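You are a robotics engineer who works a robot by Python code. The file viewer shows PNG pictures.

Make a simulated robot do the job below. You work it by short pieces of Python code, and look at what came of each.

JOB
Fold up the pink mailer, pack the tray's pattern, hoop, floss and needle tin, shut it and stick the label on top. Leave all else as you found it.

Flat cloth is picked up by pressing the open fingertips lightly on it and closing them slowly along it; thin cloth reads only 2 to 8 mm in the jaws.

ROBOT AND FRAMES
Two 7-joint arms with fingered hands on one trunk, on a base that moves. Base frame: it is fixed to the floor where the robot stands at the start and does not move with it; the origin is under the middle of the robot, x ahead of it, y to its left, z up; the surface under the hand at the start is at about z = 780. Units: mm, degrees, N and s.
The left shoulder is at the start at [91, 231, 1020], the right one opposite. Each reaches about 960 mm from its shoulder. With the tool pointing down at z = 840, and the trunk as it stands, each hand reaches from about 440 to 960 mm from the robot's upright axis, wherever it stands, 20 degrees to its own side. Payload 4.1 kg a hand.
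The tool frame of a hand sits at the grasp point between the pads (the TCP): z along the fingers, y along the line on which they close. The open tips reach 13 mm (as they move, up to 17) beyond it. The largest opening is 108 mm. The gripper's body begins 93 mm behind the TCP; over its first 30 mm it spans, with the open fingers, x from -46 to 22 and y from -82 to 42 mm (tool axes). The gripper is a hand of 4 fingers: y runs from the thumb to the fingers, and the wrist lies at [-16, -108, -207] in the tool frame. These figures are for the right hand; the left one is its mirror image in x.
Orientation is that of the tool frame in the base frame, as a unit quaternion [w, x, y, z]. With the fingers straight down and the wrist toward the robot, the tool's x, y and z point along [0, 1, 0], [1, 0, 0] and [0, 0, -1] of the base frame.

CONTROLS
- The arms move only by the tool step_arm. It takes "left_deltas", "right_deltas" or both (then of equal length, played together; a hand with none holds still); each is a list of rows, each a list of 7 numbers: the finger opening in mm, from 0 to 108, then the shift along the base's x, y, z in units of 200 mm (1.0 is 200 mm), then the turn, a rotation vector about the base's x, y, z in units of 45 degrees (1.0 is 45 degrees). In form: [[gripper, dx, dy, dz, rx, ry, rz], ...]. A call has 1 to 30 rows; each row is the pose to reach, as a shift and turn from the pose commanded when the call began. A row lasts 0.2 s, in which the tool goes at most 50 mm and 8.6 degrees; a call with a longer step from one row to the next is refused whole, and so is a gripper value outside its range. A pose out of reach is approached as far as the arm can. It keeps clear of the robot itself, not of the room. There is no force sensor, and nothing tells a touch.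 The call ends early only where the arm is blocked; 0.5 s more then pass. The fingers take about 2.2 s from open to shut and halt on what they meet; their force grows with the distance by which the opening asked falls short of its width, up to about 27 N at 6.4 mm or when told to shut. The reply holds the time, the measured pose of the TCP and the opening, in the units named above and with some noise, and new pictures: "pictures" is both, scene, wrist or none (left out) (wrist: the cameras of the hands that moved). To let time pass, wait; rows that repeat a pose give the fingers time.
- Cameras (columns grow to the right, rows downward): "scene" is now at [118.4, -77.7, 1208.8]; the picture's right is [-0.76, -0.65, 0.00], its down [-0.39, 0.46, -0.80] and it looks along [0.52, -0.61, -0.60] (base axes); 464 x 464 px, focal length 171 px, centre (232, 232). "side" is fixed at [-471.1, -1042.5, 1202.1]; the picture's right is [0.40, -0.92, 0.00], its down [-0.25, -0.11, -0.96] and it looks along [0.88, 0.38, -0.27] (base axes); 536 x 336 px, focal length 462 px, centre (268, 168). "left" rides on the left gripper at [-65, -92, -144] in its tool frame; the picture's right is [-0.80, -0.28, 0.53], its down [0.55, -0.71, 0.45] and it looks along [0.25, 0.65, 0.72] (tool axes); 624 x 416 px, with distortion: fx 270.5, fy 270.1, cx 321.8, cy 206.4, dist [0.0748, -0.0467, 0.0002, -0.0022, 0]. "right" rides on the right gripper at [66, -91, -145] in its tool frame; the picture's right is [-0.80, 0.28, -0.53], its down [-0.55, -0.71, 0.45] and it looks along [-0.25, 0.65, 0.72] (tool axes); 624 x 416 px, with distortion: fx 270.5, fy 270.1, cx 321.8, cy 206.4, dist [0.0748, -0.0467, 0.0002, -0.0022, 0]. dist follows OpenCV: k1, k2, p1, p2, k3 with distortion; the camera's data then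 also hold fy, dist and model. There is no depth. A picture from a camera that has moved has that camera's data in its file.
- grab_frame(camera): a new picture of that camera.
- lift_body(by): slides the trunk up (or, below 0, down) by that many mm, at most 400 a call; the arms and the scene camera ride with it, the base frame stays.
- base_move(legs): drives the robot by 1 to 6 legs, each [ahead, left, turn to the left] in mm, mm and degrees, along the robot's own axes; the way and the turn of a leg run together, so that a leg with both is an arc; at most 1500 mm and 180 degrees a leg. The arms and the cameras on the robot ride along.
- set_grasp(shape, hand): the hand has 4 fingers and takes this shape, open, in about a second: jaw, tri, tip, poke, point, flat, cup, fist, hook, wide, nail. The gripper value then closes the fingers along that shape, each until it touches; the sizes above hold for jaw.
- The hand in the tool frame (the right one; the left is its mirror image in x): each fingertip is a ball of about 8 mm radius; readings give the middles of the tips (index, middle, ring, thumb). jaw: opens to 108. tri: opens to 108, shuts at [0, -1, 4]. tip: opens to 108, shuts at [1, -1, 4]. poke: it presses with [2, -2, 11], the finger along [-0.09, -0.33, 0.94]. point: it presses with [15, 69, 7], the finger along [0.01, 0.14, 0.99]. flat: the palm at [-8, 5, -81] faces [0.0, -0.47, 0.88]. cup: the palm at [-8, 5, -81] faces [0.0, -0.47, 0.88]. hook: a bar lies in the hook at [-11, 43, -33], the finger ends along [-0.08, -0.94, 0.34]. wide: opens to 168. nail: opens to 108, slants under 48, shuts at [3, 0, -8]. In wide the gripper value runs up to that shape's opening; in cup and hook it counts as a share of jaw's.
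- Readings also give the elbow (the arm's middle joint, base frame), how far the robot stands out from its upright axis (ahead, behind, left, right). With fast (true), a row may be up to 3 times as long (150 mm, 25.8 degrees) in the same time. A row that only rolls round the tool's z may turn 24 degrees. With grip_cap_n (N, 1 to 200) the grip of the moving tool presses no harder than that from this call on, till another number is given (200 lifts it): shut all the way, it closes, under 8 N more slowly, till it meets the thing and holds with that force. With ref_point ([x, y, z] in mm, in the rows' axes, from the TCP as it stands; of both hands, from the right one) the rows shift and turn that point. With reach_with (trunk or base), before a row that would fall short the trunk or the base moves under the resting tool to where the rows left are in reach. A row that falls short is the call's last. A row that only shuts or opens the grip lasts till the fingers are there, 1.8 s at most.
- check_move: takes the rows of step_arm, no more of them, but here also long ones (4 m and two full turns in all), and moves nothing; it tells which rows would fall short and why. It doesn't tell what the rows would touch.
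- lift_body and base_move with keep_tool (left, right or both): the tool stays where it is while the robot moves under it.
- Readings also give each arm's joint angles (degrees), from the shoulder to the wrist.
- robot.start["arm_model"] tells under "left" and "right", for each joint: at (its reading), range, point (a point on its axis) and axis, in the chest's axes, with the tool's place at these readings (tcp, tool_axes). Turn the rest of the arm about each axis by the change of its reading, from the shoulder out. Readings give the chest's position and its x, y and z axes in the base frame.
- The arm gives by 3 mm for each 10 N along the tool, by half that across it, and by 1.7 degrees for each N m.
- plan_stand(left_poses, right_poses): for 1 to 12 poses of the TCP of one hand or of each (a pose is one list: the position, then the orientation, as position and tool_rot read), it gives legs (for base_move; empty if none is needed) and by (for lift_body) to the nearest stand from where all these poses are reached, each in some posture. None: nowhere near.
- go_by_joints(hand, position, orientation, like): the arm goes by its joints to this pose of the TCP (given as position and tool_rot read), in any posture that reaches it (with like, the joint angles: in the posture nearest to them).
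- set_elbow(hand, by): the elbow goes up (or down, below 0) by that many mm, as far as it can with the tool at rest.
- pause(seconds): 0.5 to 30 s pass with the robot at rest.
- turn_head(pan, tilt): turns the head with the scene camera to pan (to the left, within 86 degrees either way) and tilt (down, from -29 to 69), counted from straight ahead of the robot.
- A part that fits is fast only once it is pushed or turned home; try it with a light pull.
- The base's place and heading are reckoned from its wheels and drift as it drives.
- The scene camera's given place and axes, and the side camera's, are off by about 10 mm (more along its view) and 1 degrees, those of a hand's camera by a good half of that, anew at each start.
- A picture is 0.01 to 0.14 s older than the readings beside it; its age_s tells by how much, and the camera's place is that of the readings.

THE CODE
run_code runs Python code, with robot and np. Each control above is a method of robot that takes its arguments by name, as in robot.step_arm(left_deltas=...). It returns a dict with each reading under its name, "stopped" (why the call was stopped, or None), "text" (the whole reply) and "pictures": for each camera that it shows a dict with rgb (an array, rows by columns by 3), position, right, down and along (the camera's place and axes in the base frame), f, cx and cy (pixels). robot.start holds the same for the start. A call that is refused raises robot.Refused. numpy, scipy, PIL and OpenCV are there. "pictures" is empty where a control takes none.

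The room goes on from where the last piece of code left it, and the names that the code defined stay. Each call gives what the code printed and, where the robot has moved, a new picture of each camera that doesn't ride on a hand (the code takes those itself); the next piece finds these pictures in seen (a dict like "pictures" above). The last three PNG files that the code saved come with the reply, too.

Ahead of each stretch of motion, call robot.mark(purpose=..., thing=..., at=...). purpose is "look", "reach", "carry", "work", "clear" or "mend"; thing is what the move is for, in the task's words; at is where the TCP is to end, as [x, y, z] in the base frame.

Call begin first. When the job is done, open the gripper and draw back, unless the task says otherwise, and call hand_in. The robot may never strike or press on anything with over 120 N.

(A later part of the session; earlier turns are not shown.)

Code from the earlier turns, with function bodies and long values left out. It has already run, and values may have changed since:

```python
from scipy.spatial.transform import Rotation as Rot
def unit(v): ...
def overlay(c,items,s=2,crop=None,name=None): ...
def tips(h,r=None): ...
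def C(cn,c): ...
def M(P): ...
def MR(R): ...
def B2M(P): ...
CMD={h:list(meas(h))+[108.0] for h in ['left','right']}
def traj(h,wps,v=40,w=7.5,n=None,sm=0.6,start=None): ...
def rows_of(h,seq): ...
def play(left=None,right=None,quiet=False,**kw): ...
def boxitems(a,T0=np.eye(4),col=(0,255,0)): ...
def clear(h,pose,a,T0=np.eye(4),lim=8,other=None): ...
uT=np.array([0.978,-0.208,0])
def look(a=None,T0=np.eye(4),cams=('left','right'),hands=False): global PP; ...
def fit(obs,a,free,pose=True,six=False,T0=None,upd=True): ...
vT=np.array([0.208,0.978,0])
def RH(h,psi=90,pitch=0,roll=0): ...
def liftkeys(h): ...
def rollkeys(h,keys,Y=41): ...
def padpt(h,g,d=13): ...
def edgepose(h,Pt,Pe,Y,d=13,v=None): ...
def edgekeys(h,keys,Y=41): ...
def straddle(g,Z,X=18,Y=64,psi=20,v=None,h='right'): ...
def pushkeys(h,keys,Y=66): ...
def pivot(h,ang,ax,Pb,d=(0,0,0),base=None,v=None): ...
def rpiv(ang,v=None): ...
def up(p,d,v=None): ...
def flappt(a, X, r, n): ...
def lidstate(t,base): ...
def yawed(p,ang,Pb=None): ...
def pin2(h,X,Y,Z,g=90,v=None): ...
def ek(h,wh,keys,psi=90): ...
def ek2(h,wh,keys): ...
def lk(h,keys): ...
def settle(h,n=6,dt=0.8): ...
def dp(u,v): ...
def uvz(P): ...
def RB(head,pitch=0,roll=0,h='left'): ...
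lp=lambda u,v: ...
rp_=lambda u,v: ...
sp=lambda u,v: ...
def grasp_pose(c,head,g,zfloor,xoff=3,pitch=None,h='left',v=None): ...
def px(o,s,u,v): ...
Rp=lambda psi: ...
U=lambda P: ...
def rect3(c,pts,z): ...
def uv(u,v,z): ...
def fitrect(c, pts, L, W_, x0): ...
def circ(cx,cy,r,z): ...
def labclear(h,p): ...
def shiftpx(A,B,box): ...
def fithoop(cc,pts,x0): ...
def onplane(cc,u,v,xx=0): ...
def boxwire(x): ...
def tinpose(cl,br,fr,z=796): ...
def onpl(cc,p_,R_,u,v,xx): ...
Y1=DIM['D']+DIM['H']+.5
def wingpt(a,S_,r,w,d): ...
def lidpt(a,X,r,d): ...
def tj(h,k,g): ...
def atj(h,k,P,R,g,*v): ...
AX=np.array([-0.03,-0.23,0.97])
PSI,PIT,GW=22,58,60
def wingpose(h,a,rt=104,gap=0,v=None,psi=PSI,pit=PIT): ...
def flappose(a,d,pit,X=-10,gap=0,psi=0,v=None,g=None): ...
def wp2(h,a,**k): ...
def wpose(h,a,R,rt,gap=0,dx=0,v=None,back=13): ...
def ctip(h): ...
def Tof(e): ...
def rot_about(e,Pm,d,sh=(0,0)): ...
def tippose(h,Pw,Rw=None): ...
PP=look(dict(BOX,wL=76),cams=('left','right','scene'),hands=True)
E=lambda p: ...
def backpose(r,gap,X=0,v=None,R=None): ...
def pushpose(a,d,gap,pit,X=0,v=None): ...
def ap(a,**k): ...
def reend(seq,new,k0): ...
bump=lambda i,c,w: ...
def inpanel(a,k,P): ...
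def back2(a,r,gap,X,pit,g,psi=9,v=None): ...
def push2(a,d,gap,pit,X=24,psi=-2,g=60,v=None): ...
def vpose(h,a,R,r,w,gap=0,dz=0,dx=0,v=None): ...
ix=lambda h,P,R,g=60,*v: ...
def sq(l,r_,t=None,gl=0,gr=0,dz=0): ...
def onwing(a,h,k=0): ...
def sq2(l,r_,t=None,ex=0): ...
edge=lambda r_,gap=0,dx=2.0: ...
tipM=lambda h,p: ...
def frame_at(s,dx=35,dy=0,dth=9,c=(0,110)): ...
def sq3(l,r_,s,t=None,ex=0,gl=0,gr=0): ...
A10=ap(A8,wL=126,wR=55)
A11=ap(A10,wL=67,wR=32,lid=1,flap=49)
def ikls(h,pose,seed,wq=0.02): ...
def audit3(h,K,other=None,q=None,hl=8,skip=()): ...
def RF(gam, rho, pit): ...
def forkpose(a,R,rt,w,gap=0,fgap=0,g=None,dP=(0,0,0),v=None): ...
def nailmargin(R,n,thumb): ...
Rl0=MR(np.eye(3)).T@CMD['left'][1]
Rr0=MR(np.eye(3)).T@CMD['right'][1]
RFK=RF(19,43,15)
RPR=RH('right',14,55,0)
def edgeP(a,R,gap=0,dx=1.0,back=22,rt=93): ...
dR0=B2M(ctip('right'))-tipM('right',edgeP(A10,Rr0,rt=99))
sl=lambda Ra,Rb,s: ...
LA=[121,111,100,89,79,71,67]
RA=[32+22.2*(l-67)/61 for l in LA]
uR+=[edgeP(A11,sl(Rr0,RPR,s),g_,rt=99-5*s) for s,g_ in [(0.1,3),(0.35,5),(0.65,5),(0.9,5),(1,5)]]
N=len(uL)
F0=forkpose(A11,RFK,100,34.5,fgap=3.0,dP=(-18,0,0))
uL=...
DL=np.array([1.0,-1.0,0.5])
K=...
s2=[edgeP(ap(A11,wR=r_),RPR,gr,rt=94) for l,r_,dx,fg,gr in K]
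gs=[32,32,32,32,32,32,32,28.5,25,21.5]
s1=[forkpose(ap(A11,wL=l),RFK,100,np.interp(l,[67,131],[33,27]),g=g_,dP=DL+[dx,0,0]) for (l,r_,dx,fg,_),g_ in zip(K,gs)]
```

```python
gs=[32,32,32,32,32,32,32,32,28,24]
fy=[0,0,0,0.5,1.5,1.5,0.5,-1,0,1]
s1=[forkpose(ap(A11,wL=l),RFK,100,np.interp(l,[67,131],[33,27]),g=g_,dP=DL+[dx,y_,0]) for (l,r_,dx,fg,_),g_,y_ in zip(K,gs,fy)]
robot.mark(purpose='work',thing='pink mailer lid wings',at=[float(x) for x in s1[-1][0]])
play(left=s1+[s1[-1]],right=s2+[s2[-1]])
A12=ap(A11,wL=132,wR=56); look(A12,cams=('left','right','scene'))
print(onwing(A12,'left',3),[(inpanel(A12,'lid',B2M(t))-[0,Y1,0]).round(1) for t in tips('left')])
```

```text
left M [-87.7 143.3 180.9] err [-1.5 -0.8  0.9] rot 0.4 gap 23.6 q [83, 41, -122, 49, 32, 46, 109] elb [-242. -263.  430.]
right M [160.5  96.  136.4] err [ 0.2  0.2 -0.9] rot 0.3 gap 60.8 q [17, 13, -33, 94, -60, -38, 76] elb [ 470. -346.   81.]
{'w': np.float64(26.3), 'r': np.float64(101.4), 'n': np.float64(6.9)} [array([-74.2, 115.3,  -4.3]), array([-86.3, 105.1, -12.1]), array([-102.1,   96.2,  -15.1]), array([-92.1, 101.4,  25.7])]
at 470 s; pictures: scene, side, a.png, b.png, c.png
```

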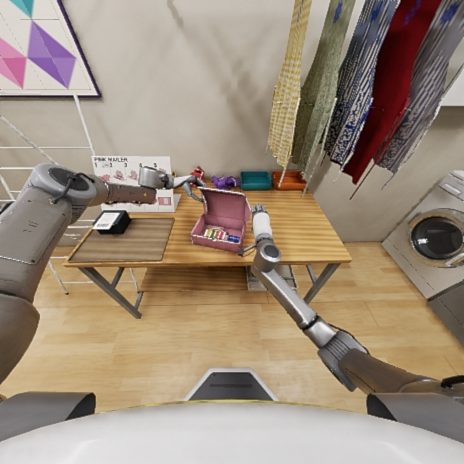

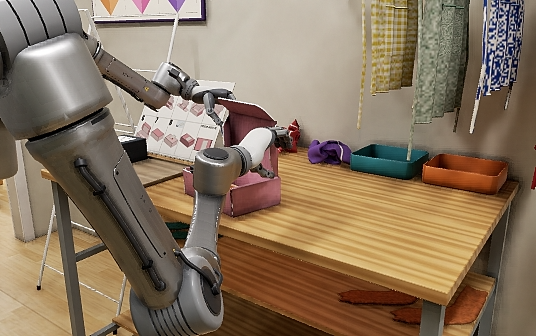

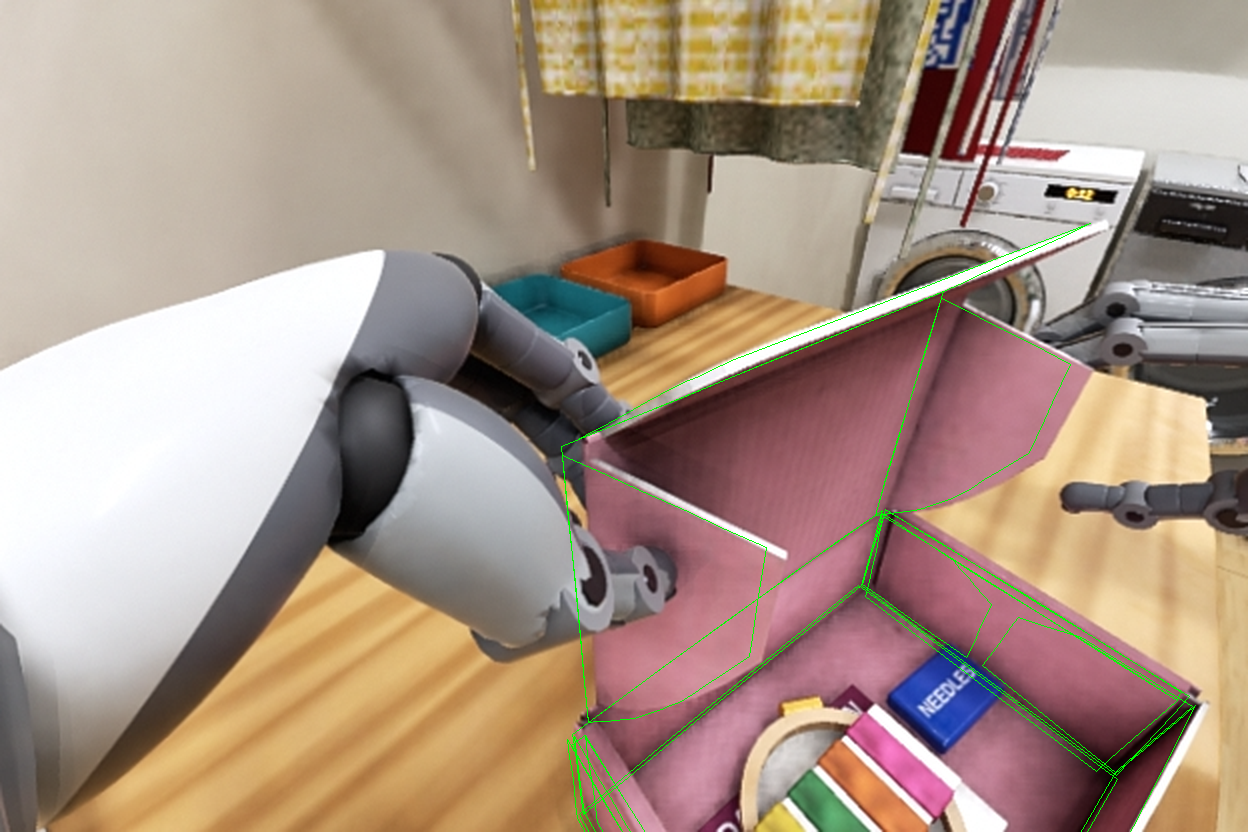

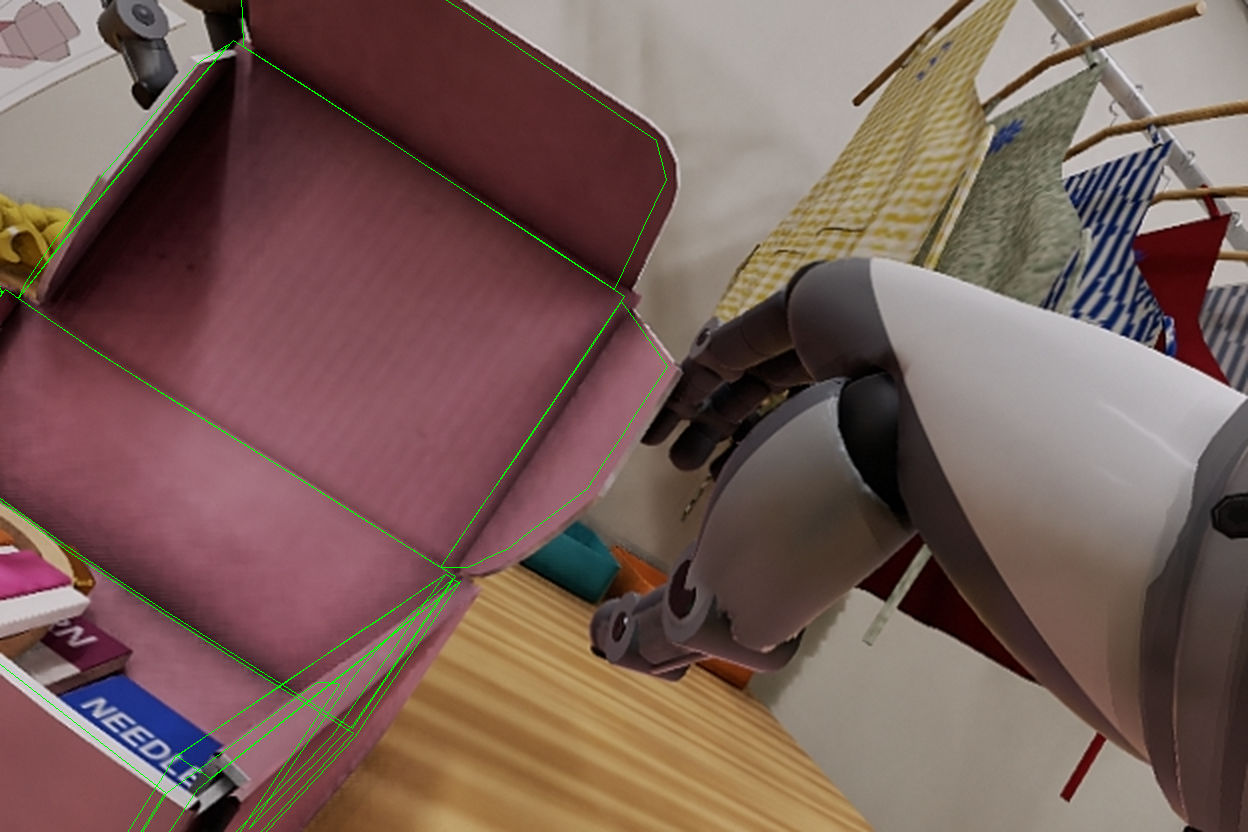

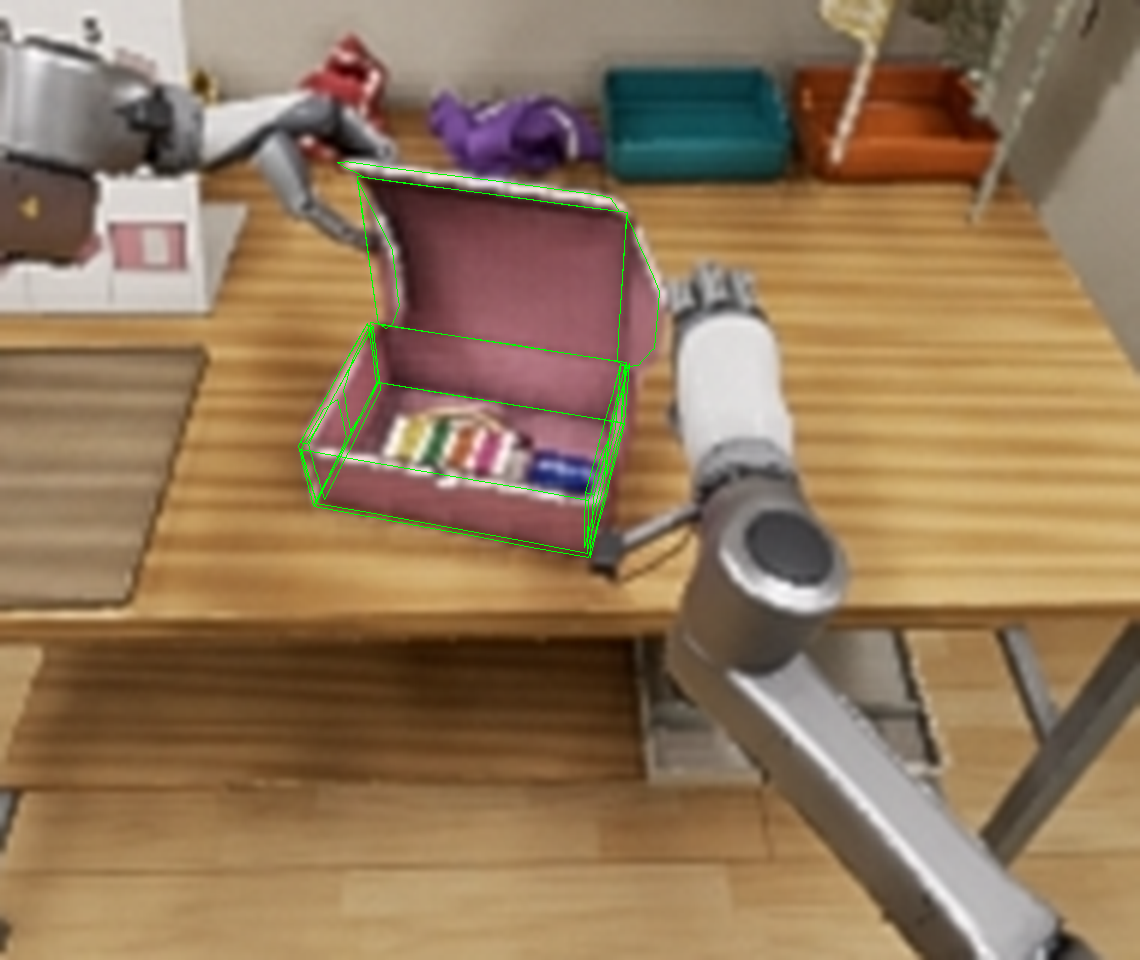

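```python
look(None,cams=('left','right','side'))
oL=('left',PP['left'],{'Lw2=':(785,555),'Lw3=':(592,460),'Rw2':(1092,373),'Rw1':(1043,460),'Rw3':(965,305),'Rw0':(888,513),'ReF4=':(1205,703),'Rf1=':(1108,223)},(0,0),2)
oR=('right',PP['right'],{'Rw3=':(636,306),'Rw2':(678,368),'Lw2=':(197,61),'Lw3':(235,55),'Lw0':(44,304),'Rw0':(463,576),'RoB-':(480,590),'Rf0':(635,290),'Lf0':(252,46),'ReF4=':(197,808)},(0,0),2)
fit([oL,oR],A12,['lid','flap','wL','wR','f'])
print(onwing(A12,'left',3),[(inpanel(A12,'lid',B2M(t))-[0,Y1,0]).round(1) for t in tips('left')]); print(onwing(A12,'right'),B2M(ctip('right')))
for c,nm in zip(['left','right','side'],['a.png','b.png','c.png']):
    overlay(C(c,PP[c]),boxitems(A12),2 if c!='side' else 4,None if c!='side' else (130,70,450,290),nm)
```

```text
pose [ 493.6 -455.5  -27.8] shift in M [4.8 0.6] dth -1.1 {'lid': np.float64(3.0), 'flap': np.float64(45.6), 'wL': np.float64(128.7), 'wR': np.float64(58.8), 'f': np.float64(87.9)} 
 rms 1.97 [(('left', 'Lw3='), [-2.7, -3.3]), (('left', 'ReF4='), [-3.8, -2.3]), (('left', 'Rf1='), [2.8, -0.5]), (('right', 'Lw3'), [0.1, -2.7]), (('right', 'Lw0'), [-4.2, 1.7]), (('right', 'Rw0'), [-2.9, 1.2]), (('right', 'Rf0'), [-3.6, 2.7]), (('right', 'Lf0'), [0.0, 3.1])]
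{'w': np.float64(21.3), 'r': np.float64(102.3), 'n': np.float64(10.4)} [array([-82.1, 115.1,  -6.2]), array([-94.3, 104.7, -13.4]), array([-110.1,   95.6,  -15.8]), array([-99.4, 102.3,  24.6])]
{'w': np.float64(42.4), 'r': np.float64(94.5), 'n': np.float64(14.6)} [138.6 120.  166.1]
at 470 s; pictures: a.png, b.png, c.png
```

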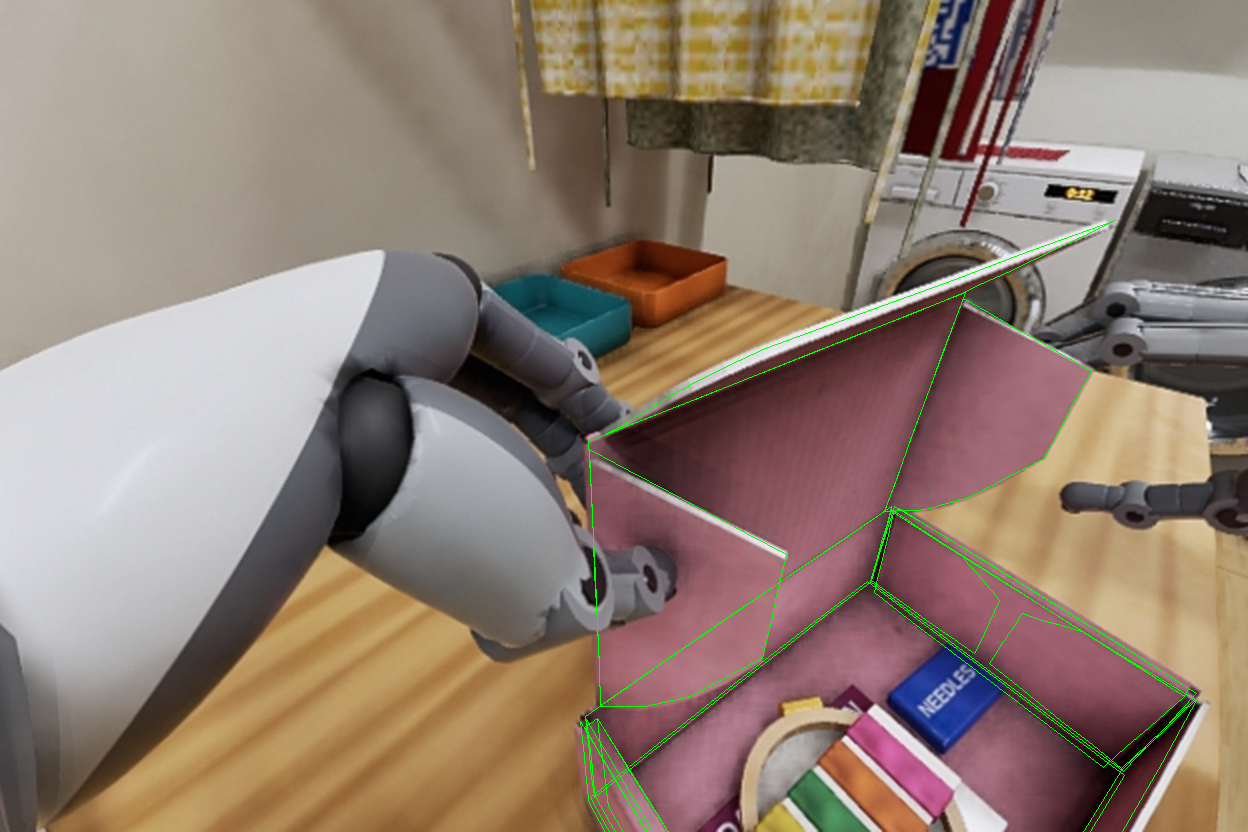

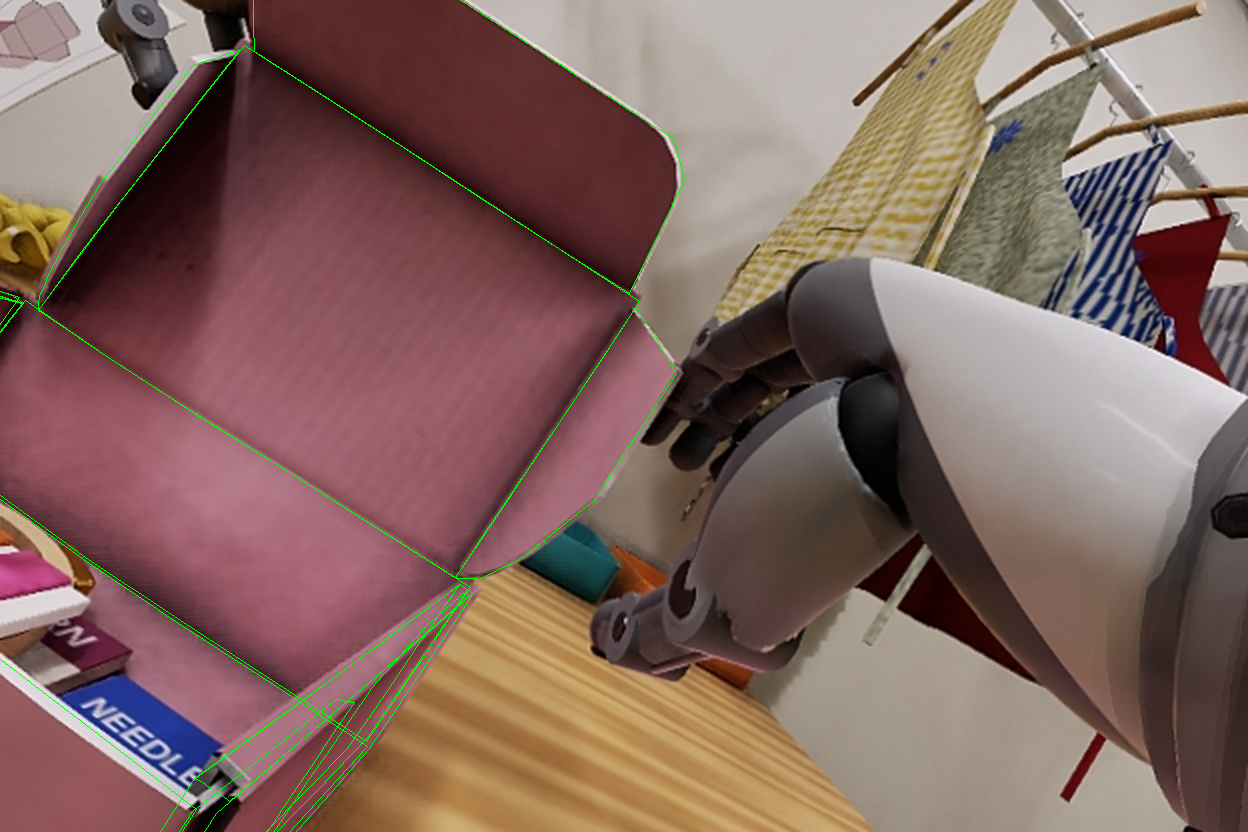

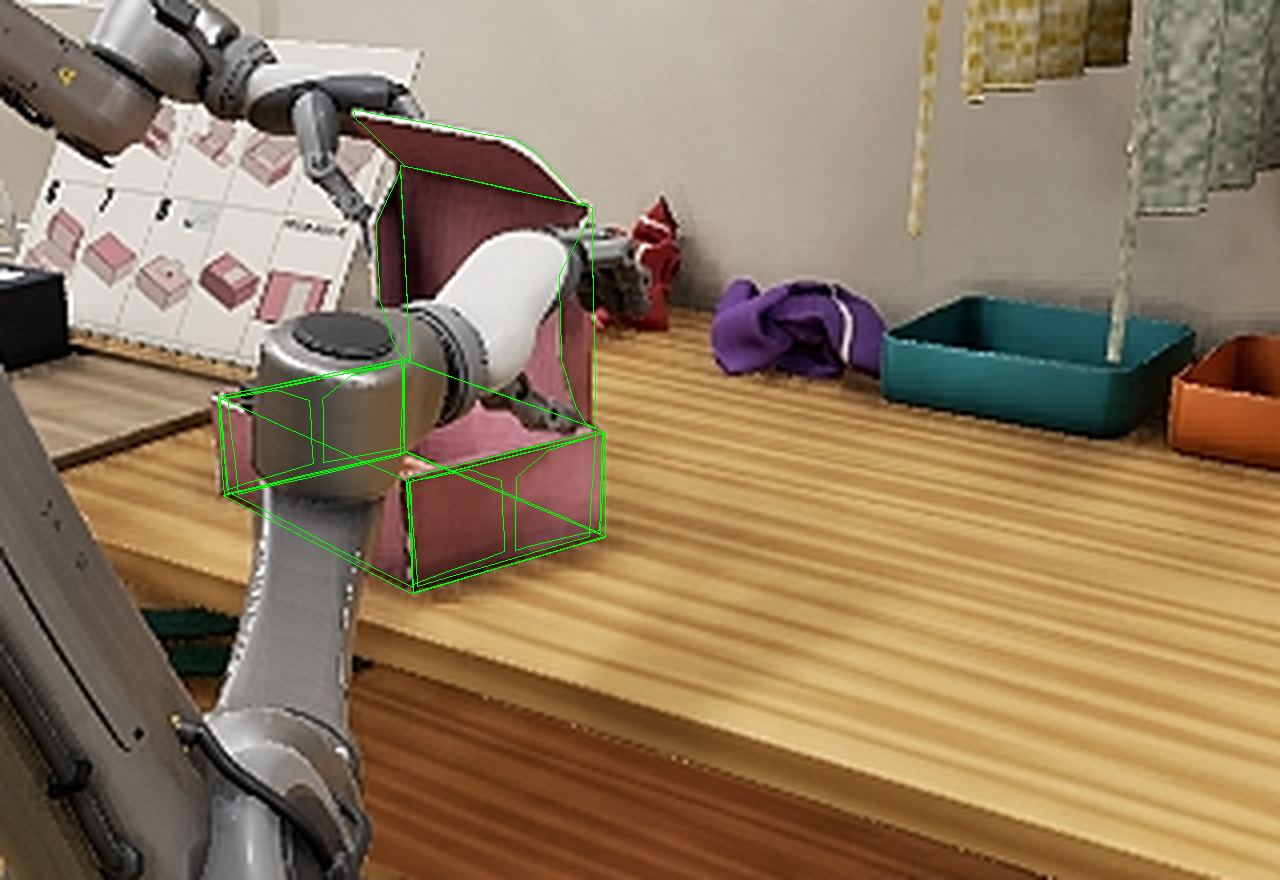

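```python
Rr0=MR(np.eye(3)).T@CMD['right'][1]; RP2=RH('right',22,55,0)
d0=B2M(ctip('right'))-tipM('right',edgeP(A12,Rr0,rt=94,back=22)); print(d0)
RA=[60,63,67,71,75,79,83,87,91,95,98,100,101]
s2=[]
for i,r_ in enumerate(RA):
    R=sl(Rr0,RP2,np.clip((r_-76)/24,0,1)); k=min(1,(i+1)/6)
    s2.append(up(edgeP(ap(A12,wR=r_),R,0,rt=94+5*np.clip((r_-76)/24,0,1)*0,back=22),d0*[1-0.5*k,1-k,1-k]))
print([tipM('right',p).round(1).tolist() for p in s2])
audit3('right',[(s2[i],ap(A12,wR=RA[i])) for i in (3,7,12)])
pL,RL_,_=CMD['left']; s1=[(pL,RL_,g_) for g_ in [20,20,16]+[16]*10]
robot.mark(purpose='work',thing='pink mailer lid wings',at=[float(x) for x in s2[-1][0]])
play(left=s1,right=s2,grip_cap_n=15)
A13=ap(A12,wR=101); look(A13,cams=('left','right','scene'))
print(onwing(A13,'left',3),[(inpanel(A13,'lid',B2M(t))-[0,Y1,0]).round(1) for t in tips('left')])
```

```text
[-4.3  7.6  1.9]
[[137.9, 118.1, 165.8], [135.5, 115.3, 165.4], [132.0, 112.2, 165.1], [128.4, 109.3, 164.7], [124.7, 106.8, 164.4], [121.3, 105.1, 164.5], [118.1, 104.6, 164.5], [115.0, 104.4, 164.5], [111.9, 104.4, 164.5], [108.9, 104.5, 164.5], [106.7, 104.8, 164.5], [105.2, 105.1, 164.5], [104.5, 105.2, 164.5]]
[143.  87. 136.] 60 [16, 12, -34, 94, -62, -39, 77]  {} {'wR/index': -1.1}
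[131.  83. 136.] 60 [17, 13, -35, 94, -61, -36, 77]  {} {'wR/index': -0.7}
[122.  85. 136.] 60 [18, 14, -35, 93, -59, -33, 77]  {} {'wR/index': -1.1}
left M [-94.9 140.9 180.6] err [-1.1 -0.7  0.6] rot 0.4 gap 16.4 q [83, 41, -122, 49, 32, 46, 109] elb [-241. -268.  430.]
right M [123.4  86.1 134.7] err [ 1.4  0.9 -0.9] rot 0.4 gap 60.6 q [18, 14, -35, 94, -59, -33, 78] elb [ 477. -329.   81.]
{'w': np.float64(20.3), 'r': np.float64(103.3), 'n': np.float64(6.1)} [array([-80.6, 115.1,  -3.8]), array([-96.2, 103.4,  -8.4]), array([-109.4,   94.9,  -12.7]), array([-96.7, 103.3,  21.1])]
at 473 s; pictures: scene, side, a.png, b.png, c.png
```

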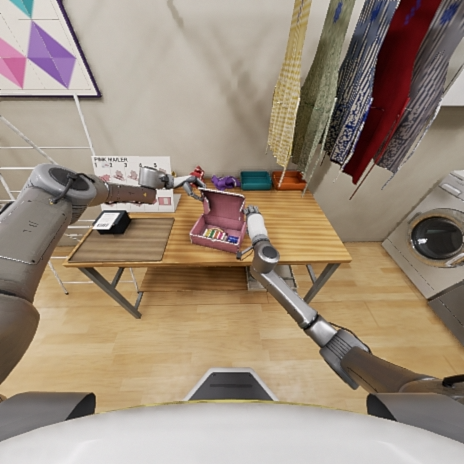

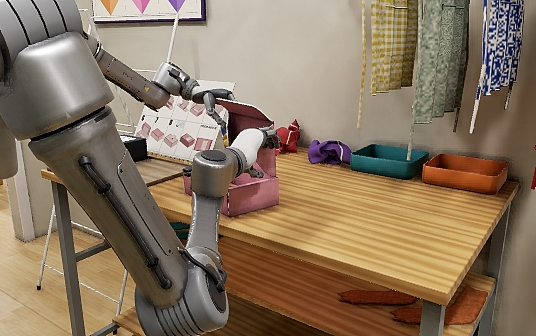

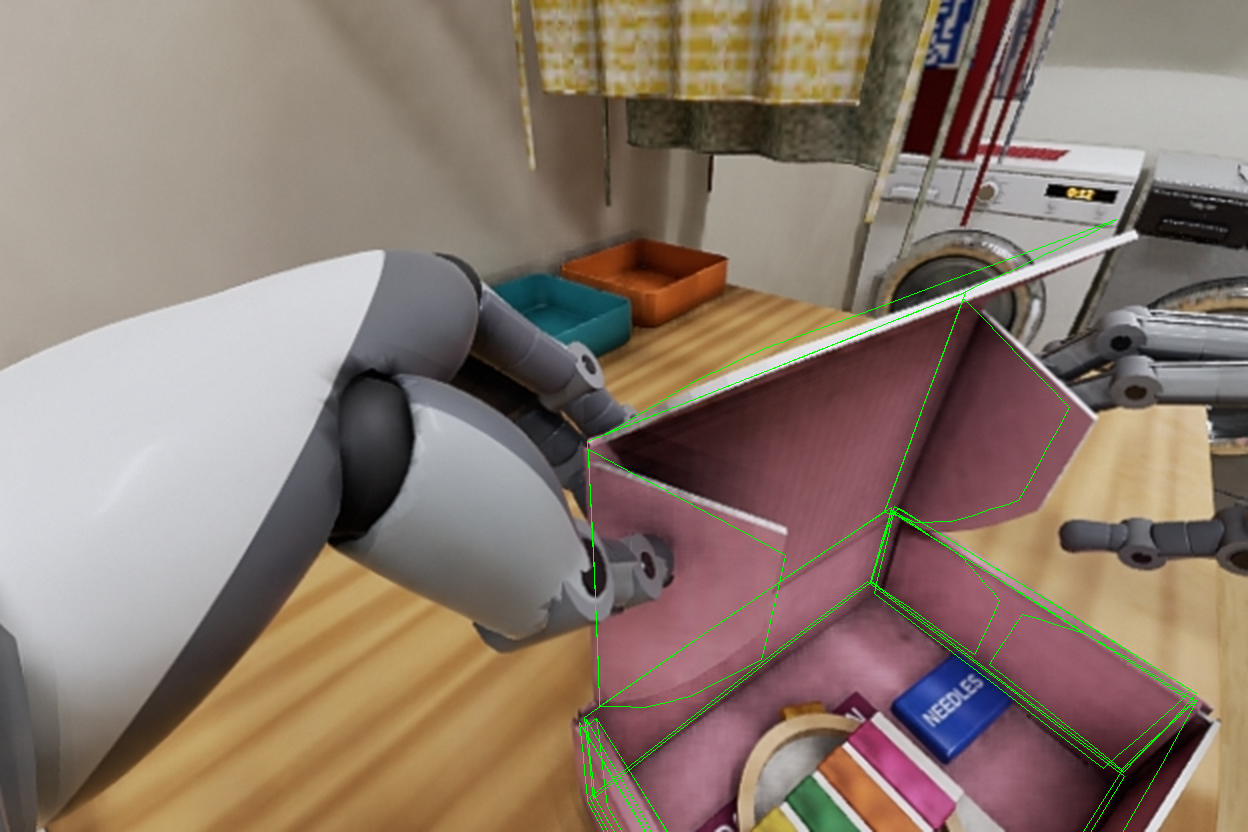

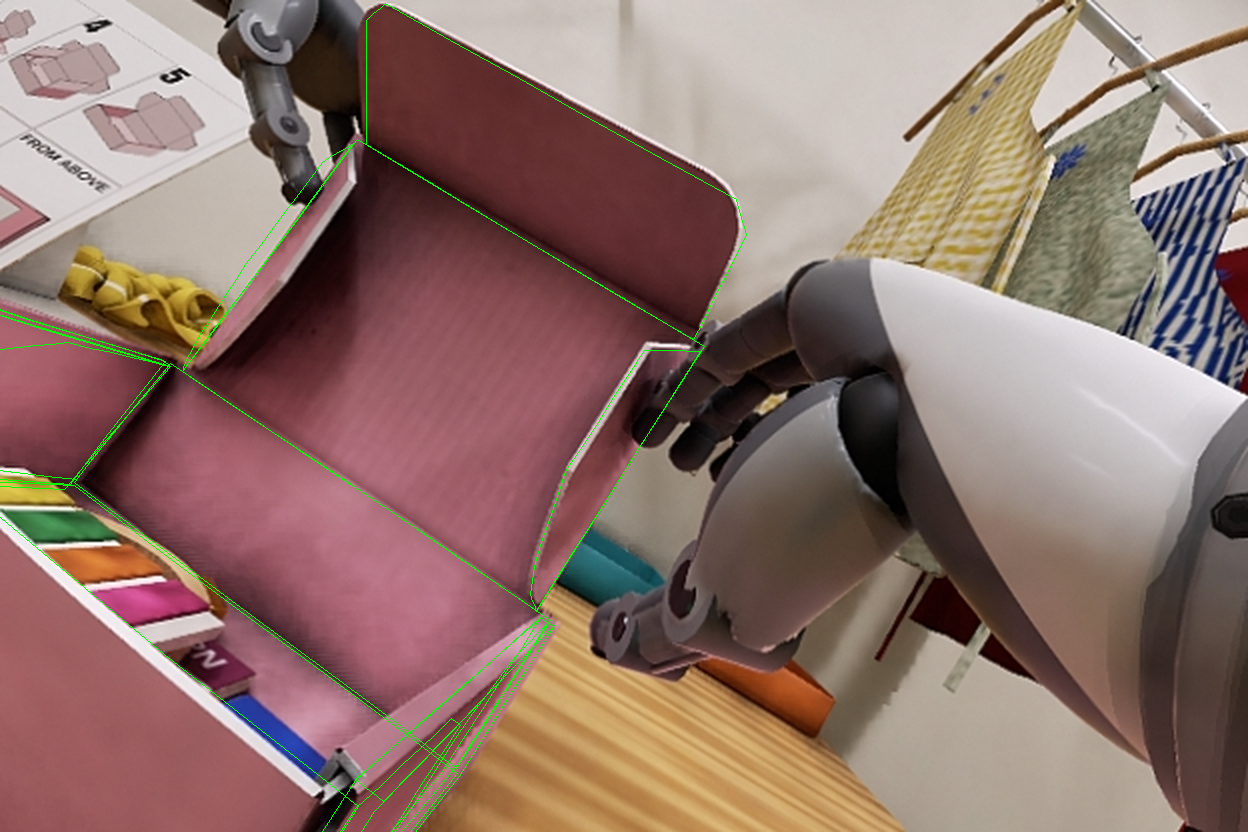

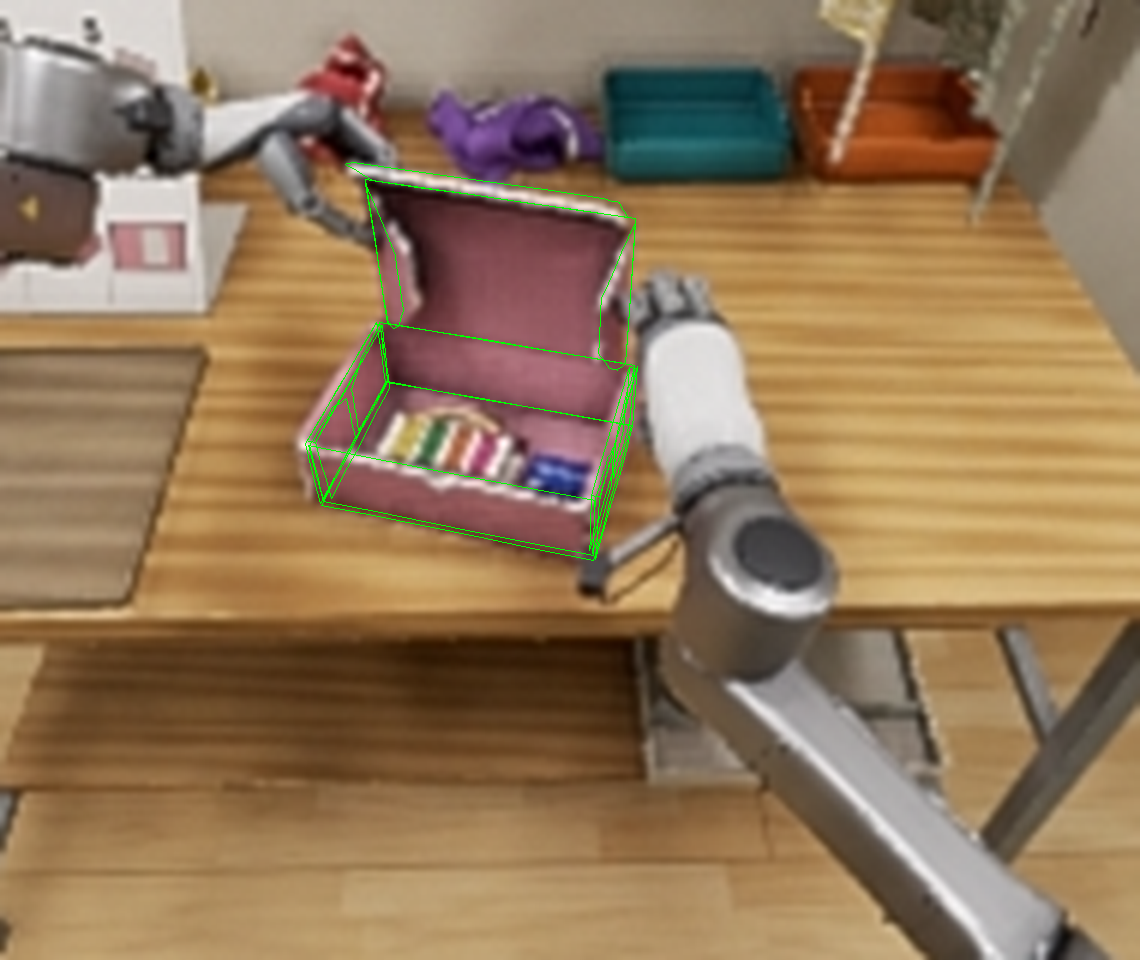

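```python
pL,RL_,_=CMD['left']; yv=RL_[:,1]
s1=[(pL+yv*d,RL_,g_) for d,g_ in [(1.8,12),(3.6,8),(5.2,4),(6.2,0),(6.2,0)]]
robot.mark(purpose='work',thing='pink mailer lid',at=[float(x) for x in s1[-1][0]])
play(left=s1,grip_cap_n=15)
look(None,cams=('left','right','side'))
print([(inpanel(A13,'lid',B2M(t))-[0,Y1,0]).round(1) for t in tips('left')])
```

```text
left M [-94.3 147.3 182.1] err [-2.4 -0.   0.6] rot 0.4 gap 10.7 q [83, 39, -122, 47, 32, 48, 110] elb [-235. -269.  424.]
right M [123.   85.9 134.5] err [ 1.   0.7 -1.1] rot 0.5 gap 60.8 q [18, 14, -35, 94, -59, -33, 78] elb [ 477. -330.   83.]
[array([-83.6, 115.8,  -5.3]), array([-98.3, 104.3,  -9.2]), array([-110.,   96.,  -17.]), array([-95.5, 108. ,  10.5])]
at 474 s; pictures: scene, side, a.png, b.png, c.png
```

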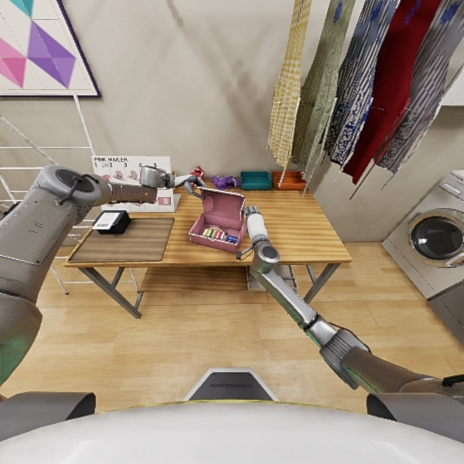

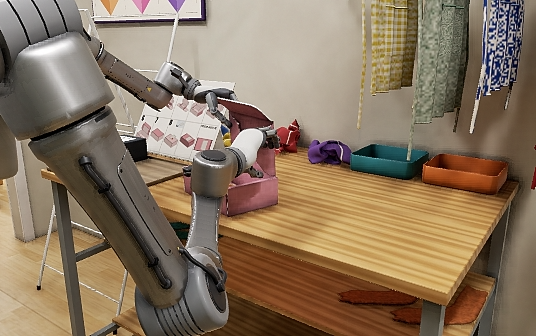

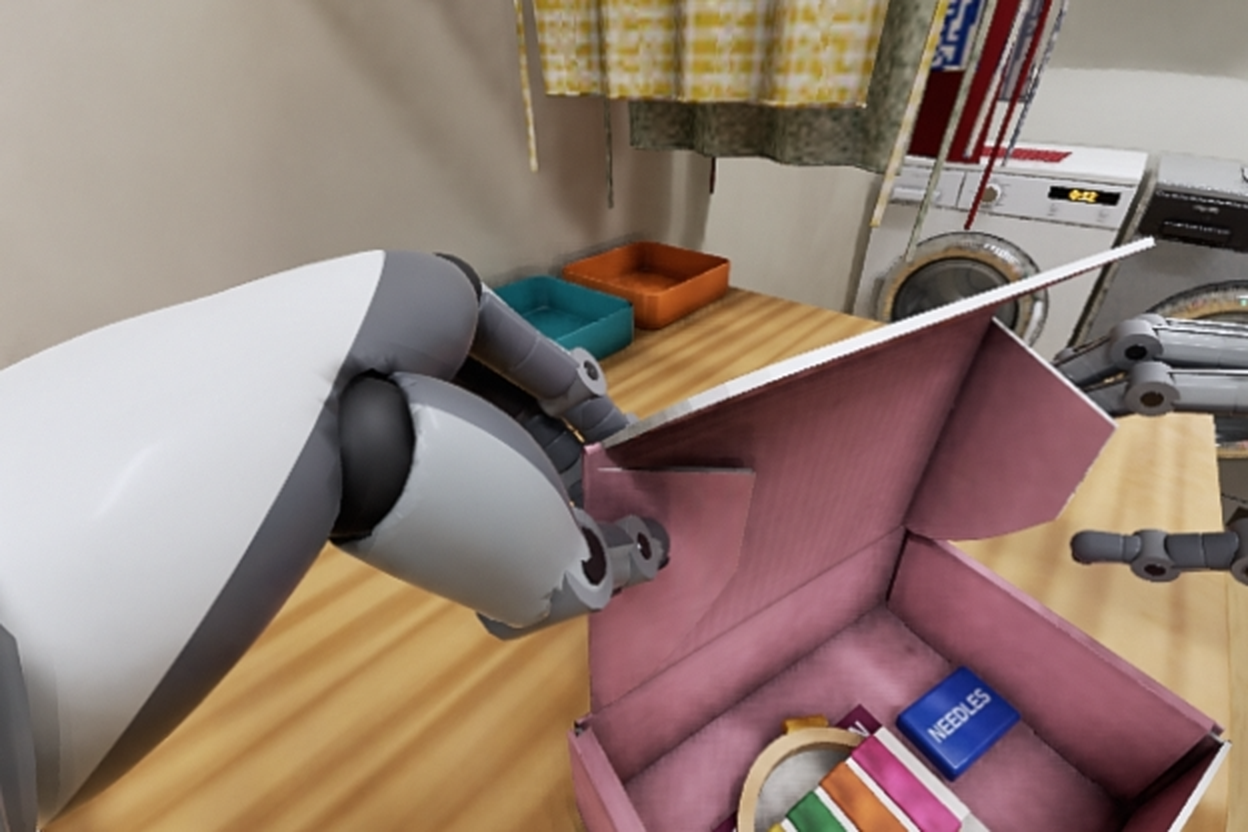

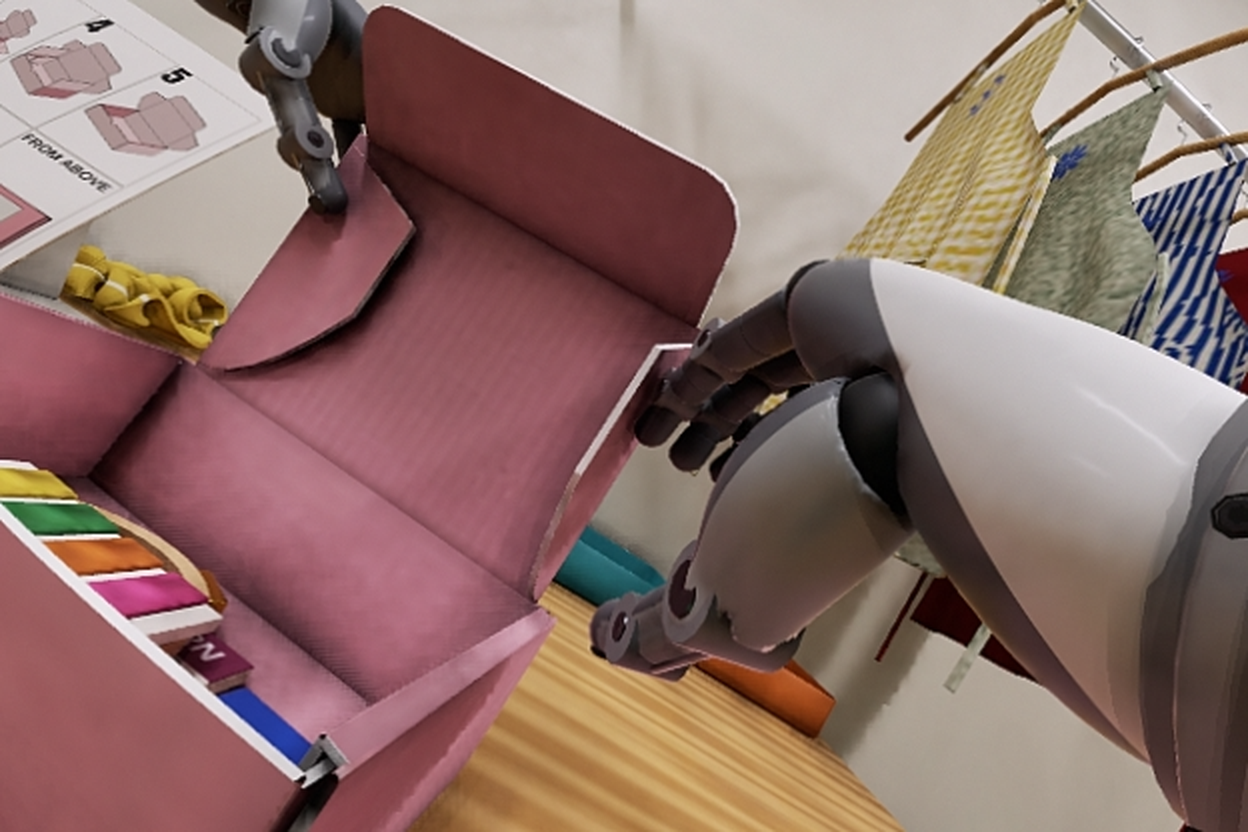

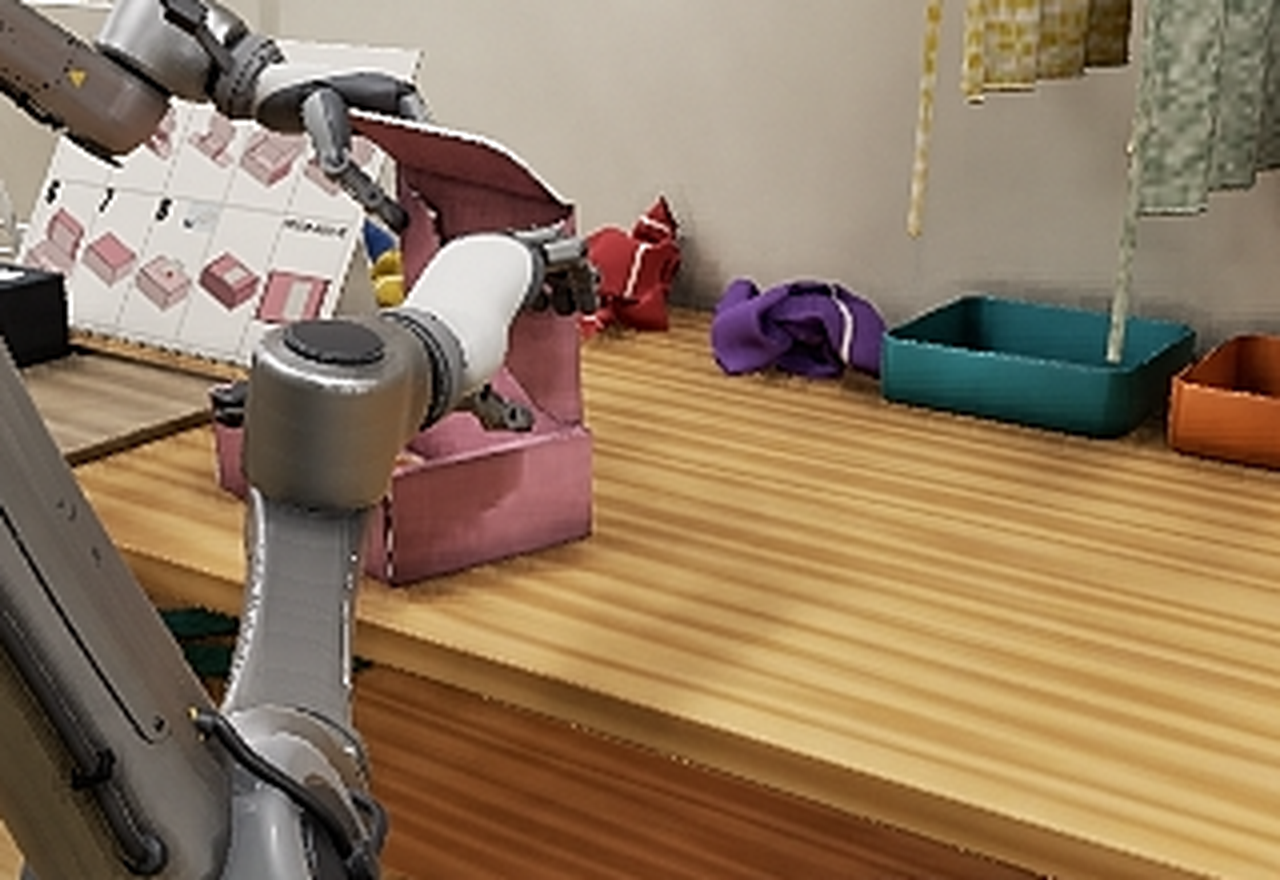

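```python
A14=ap(A13,wL=170,wR=95)
oL=('left',PP['left'],{'Lw2=':(752,471),'Lw1=':(740,566),'Lw3=':(595,468),'Rw2':(1115,428),'Rw1':(1057,518),'Rw3':(992,320),'Rw0':(905,527),'ReF4=':(1228,742),'Rf1=':(1153,241),'LoB-':(569,735)},(0,0),2)
oR=('right',PP['right'],{'Rw2=':(658,347),'Rw1=':(579,473),'Lw2=':(414,230),'Lw1=':(356,318),'Lw0':(198,364),'Rw0':(535,603),'RoB-':(555,622),'Lf0':(368,136),'ReF4=':(301,783)},(0,0),2)
oS=('side',PP['side'],{'RF-':(390,586),'RB-':(592,535),'Lf1=':(352,112)},(130,70),4)
fit([oL,oR,oS],A14,['lid','flap','wL','wR','f'])
for o in (oL,oR): b=dict(A14); fit([o],b,['lid','wL','wR'],upd=False)
print(onwing(A14,'left',3),[(inpanel(A14,'lid',B2M(t))-[0,Y1,0]).round(1) for t in tips('left')]); print(onwing(A14,'right'),B2M(ctip('right')))
for c,nm in zip(['left','right','side'],['a.png','b.png','c.png']):
    overlay(C(c,PP[c]),boxitems(A14),2 if c!='side' else 4,None if c!='side' else (130,70,450,290),nm)
print([(round(M([x,y,0])@uT),round(M([x,y,0])@vT)) for x,y in [(-113,0),(113,0),(113,151),(-113,151)]])
```

```text
pose [ 495.1 -446.5  -30.7] shift in M [-8.6 -2.9] dth -2.9 {'lid': np.float64(3.3), 'flap': np.float64(46.7), 'wL': np.float64(173.5), 'wR': np.float64(91.7), 'f': np.float64(90.0)} 
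 rms 2.66 [(('left', 'Lw1='), [-3.1, 1.7]), (('left', 'Lw3='), [-5.2, -1.5]), (('left', 'Rw3'), [0.9, -3.1]), (('left', 'ReF4='), [-5.1, -3.7]), (('left', 'LoB-'), [3.9, -0.6]), (('right', 'Rw1='), [-1.8, 3.5]), (('right', 'Lw1='), [-3.8, 2.4]), (('right', 'Lw0'), [-6.6, 2.7]), (('right', 'Rw0'), [-1.2, 5.5]), (('right', 'RoB-'), [-1.5, 2.5]), (('right', 'Lf0'), [-1.2, 5.2]), (('right', 'ReF4='), [-0.3, 5.0])]
pose [ 493.7 -447.1  -30.5] shift in M [ 1.2 -0.9] dth 0.3 {'lid': np.float64(3.2), 'wL': np.float64(174.2), 'wR': np.float64(92.5)} 
 rms 2.27 [(('left', 'Lw3='), [-3.4, -0.8]), (('left', 'Rw3'), [1.6, -3.1]), (('left', 'ReF4='), [-4.2, -4.2]), (('left', 'LoB-'), [5.2, 0.5])]
pose [ 497.1 -446.1  -30.6] shift in M [-1.4  1.5] dth 0.1 {'lid': np.float64(1.8), 'wL': np.float64(172.5), 'wR': np.float64(91.6)} 
 rms 3.05 [(('right', 'Lw2='), [-0.4, 2.7]), (('right', 'Lw1='), [-3.7, 2.1]), (('right', 'Lw0'), [-6.7, 2.2]), (('right', 'Rw0'), [-2.2, 4.0]), (('right', 'RoB-'), [-2.6, 1.0]), (('right', 'Lf0'), [0.4, 7.7])]
{'w': np.float64(11.2), 'r': np.float64(108.1), 'n': np.float64(8.8)} [array([-82.9, 115.8,  -4.6]), array([-97.8, 104.3,  -7.7]), array([-109.9,   96. ,  -14.8]), array([-93.9, 108.1,  11.8])]
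{'w': np.float64(33.2), 'r': np.float64(91.2), 'n': np.float64(5.4)} [107.4 113.6 164.5]
[(613, -227), (541, -441), (684, -489), (756, -275)]
at 474 s; pictures: a.png, b.png, c.png
```

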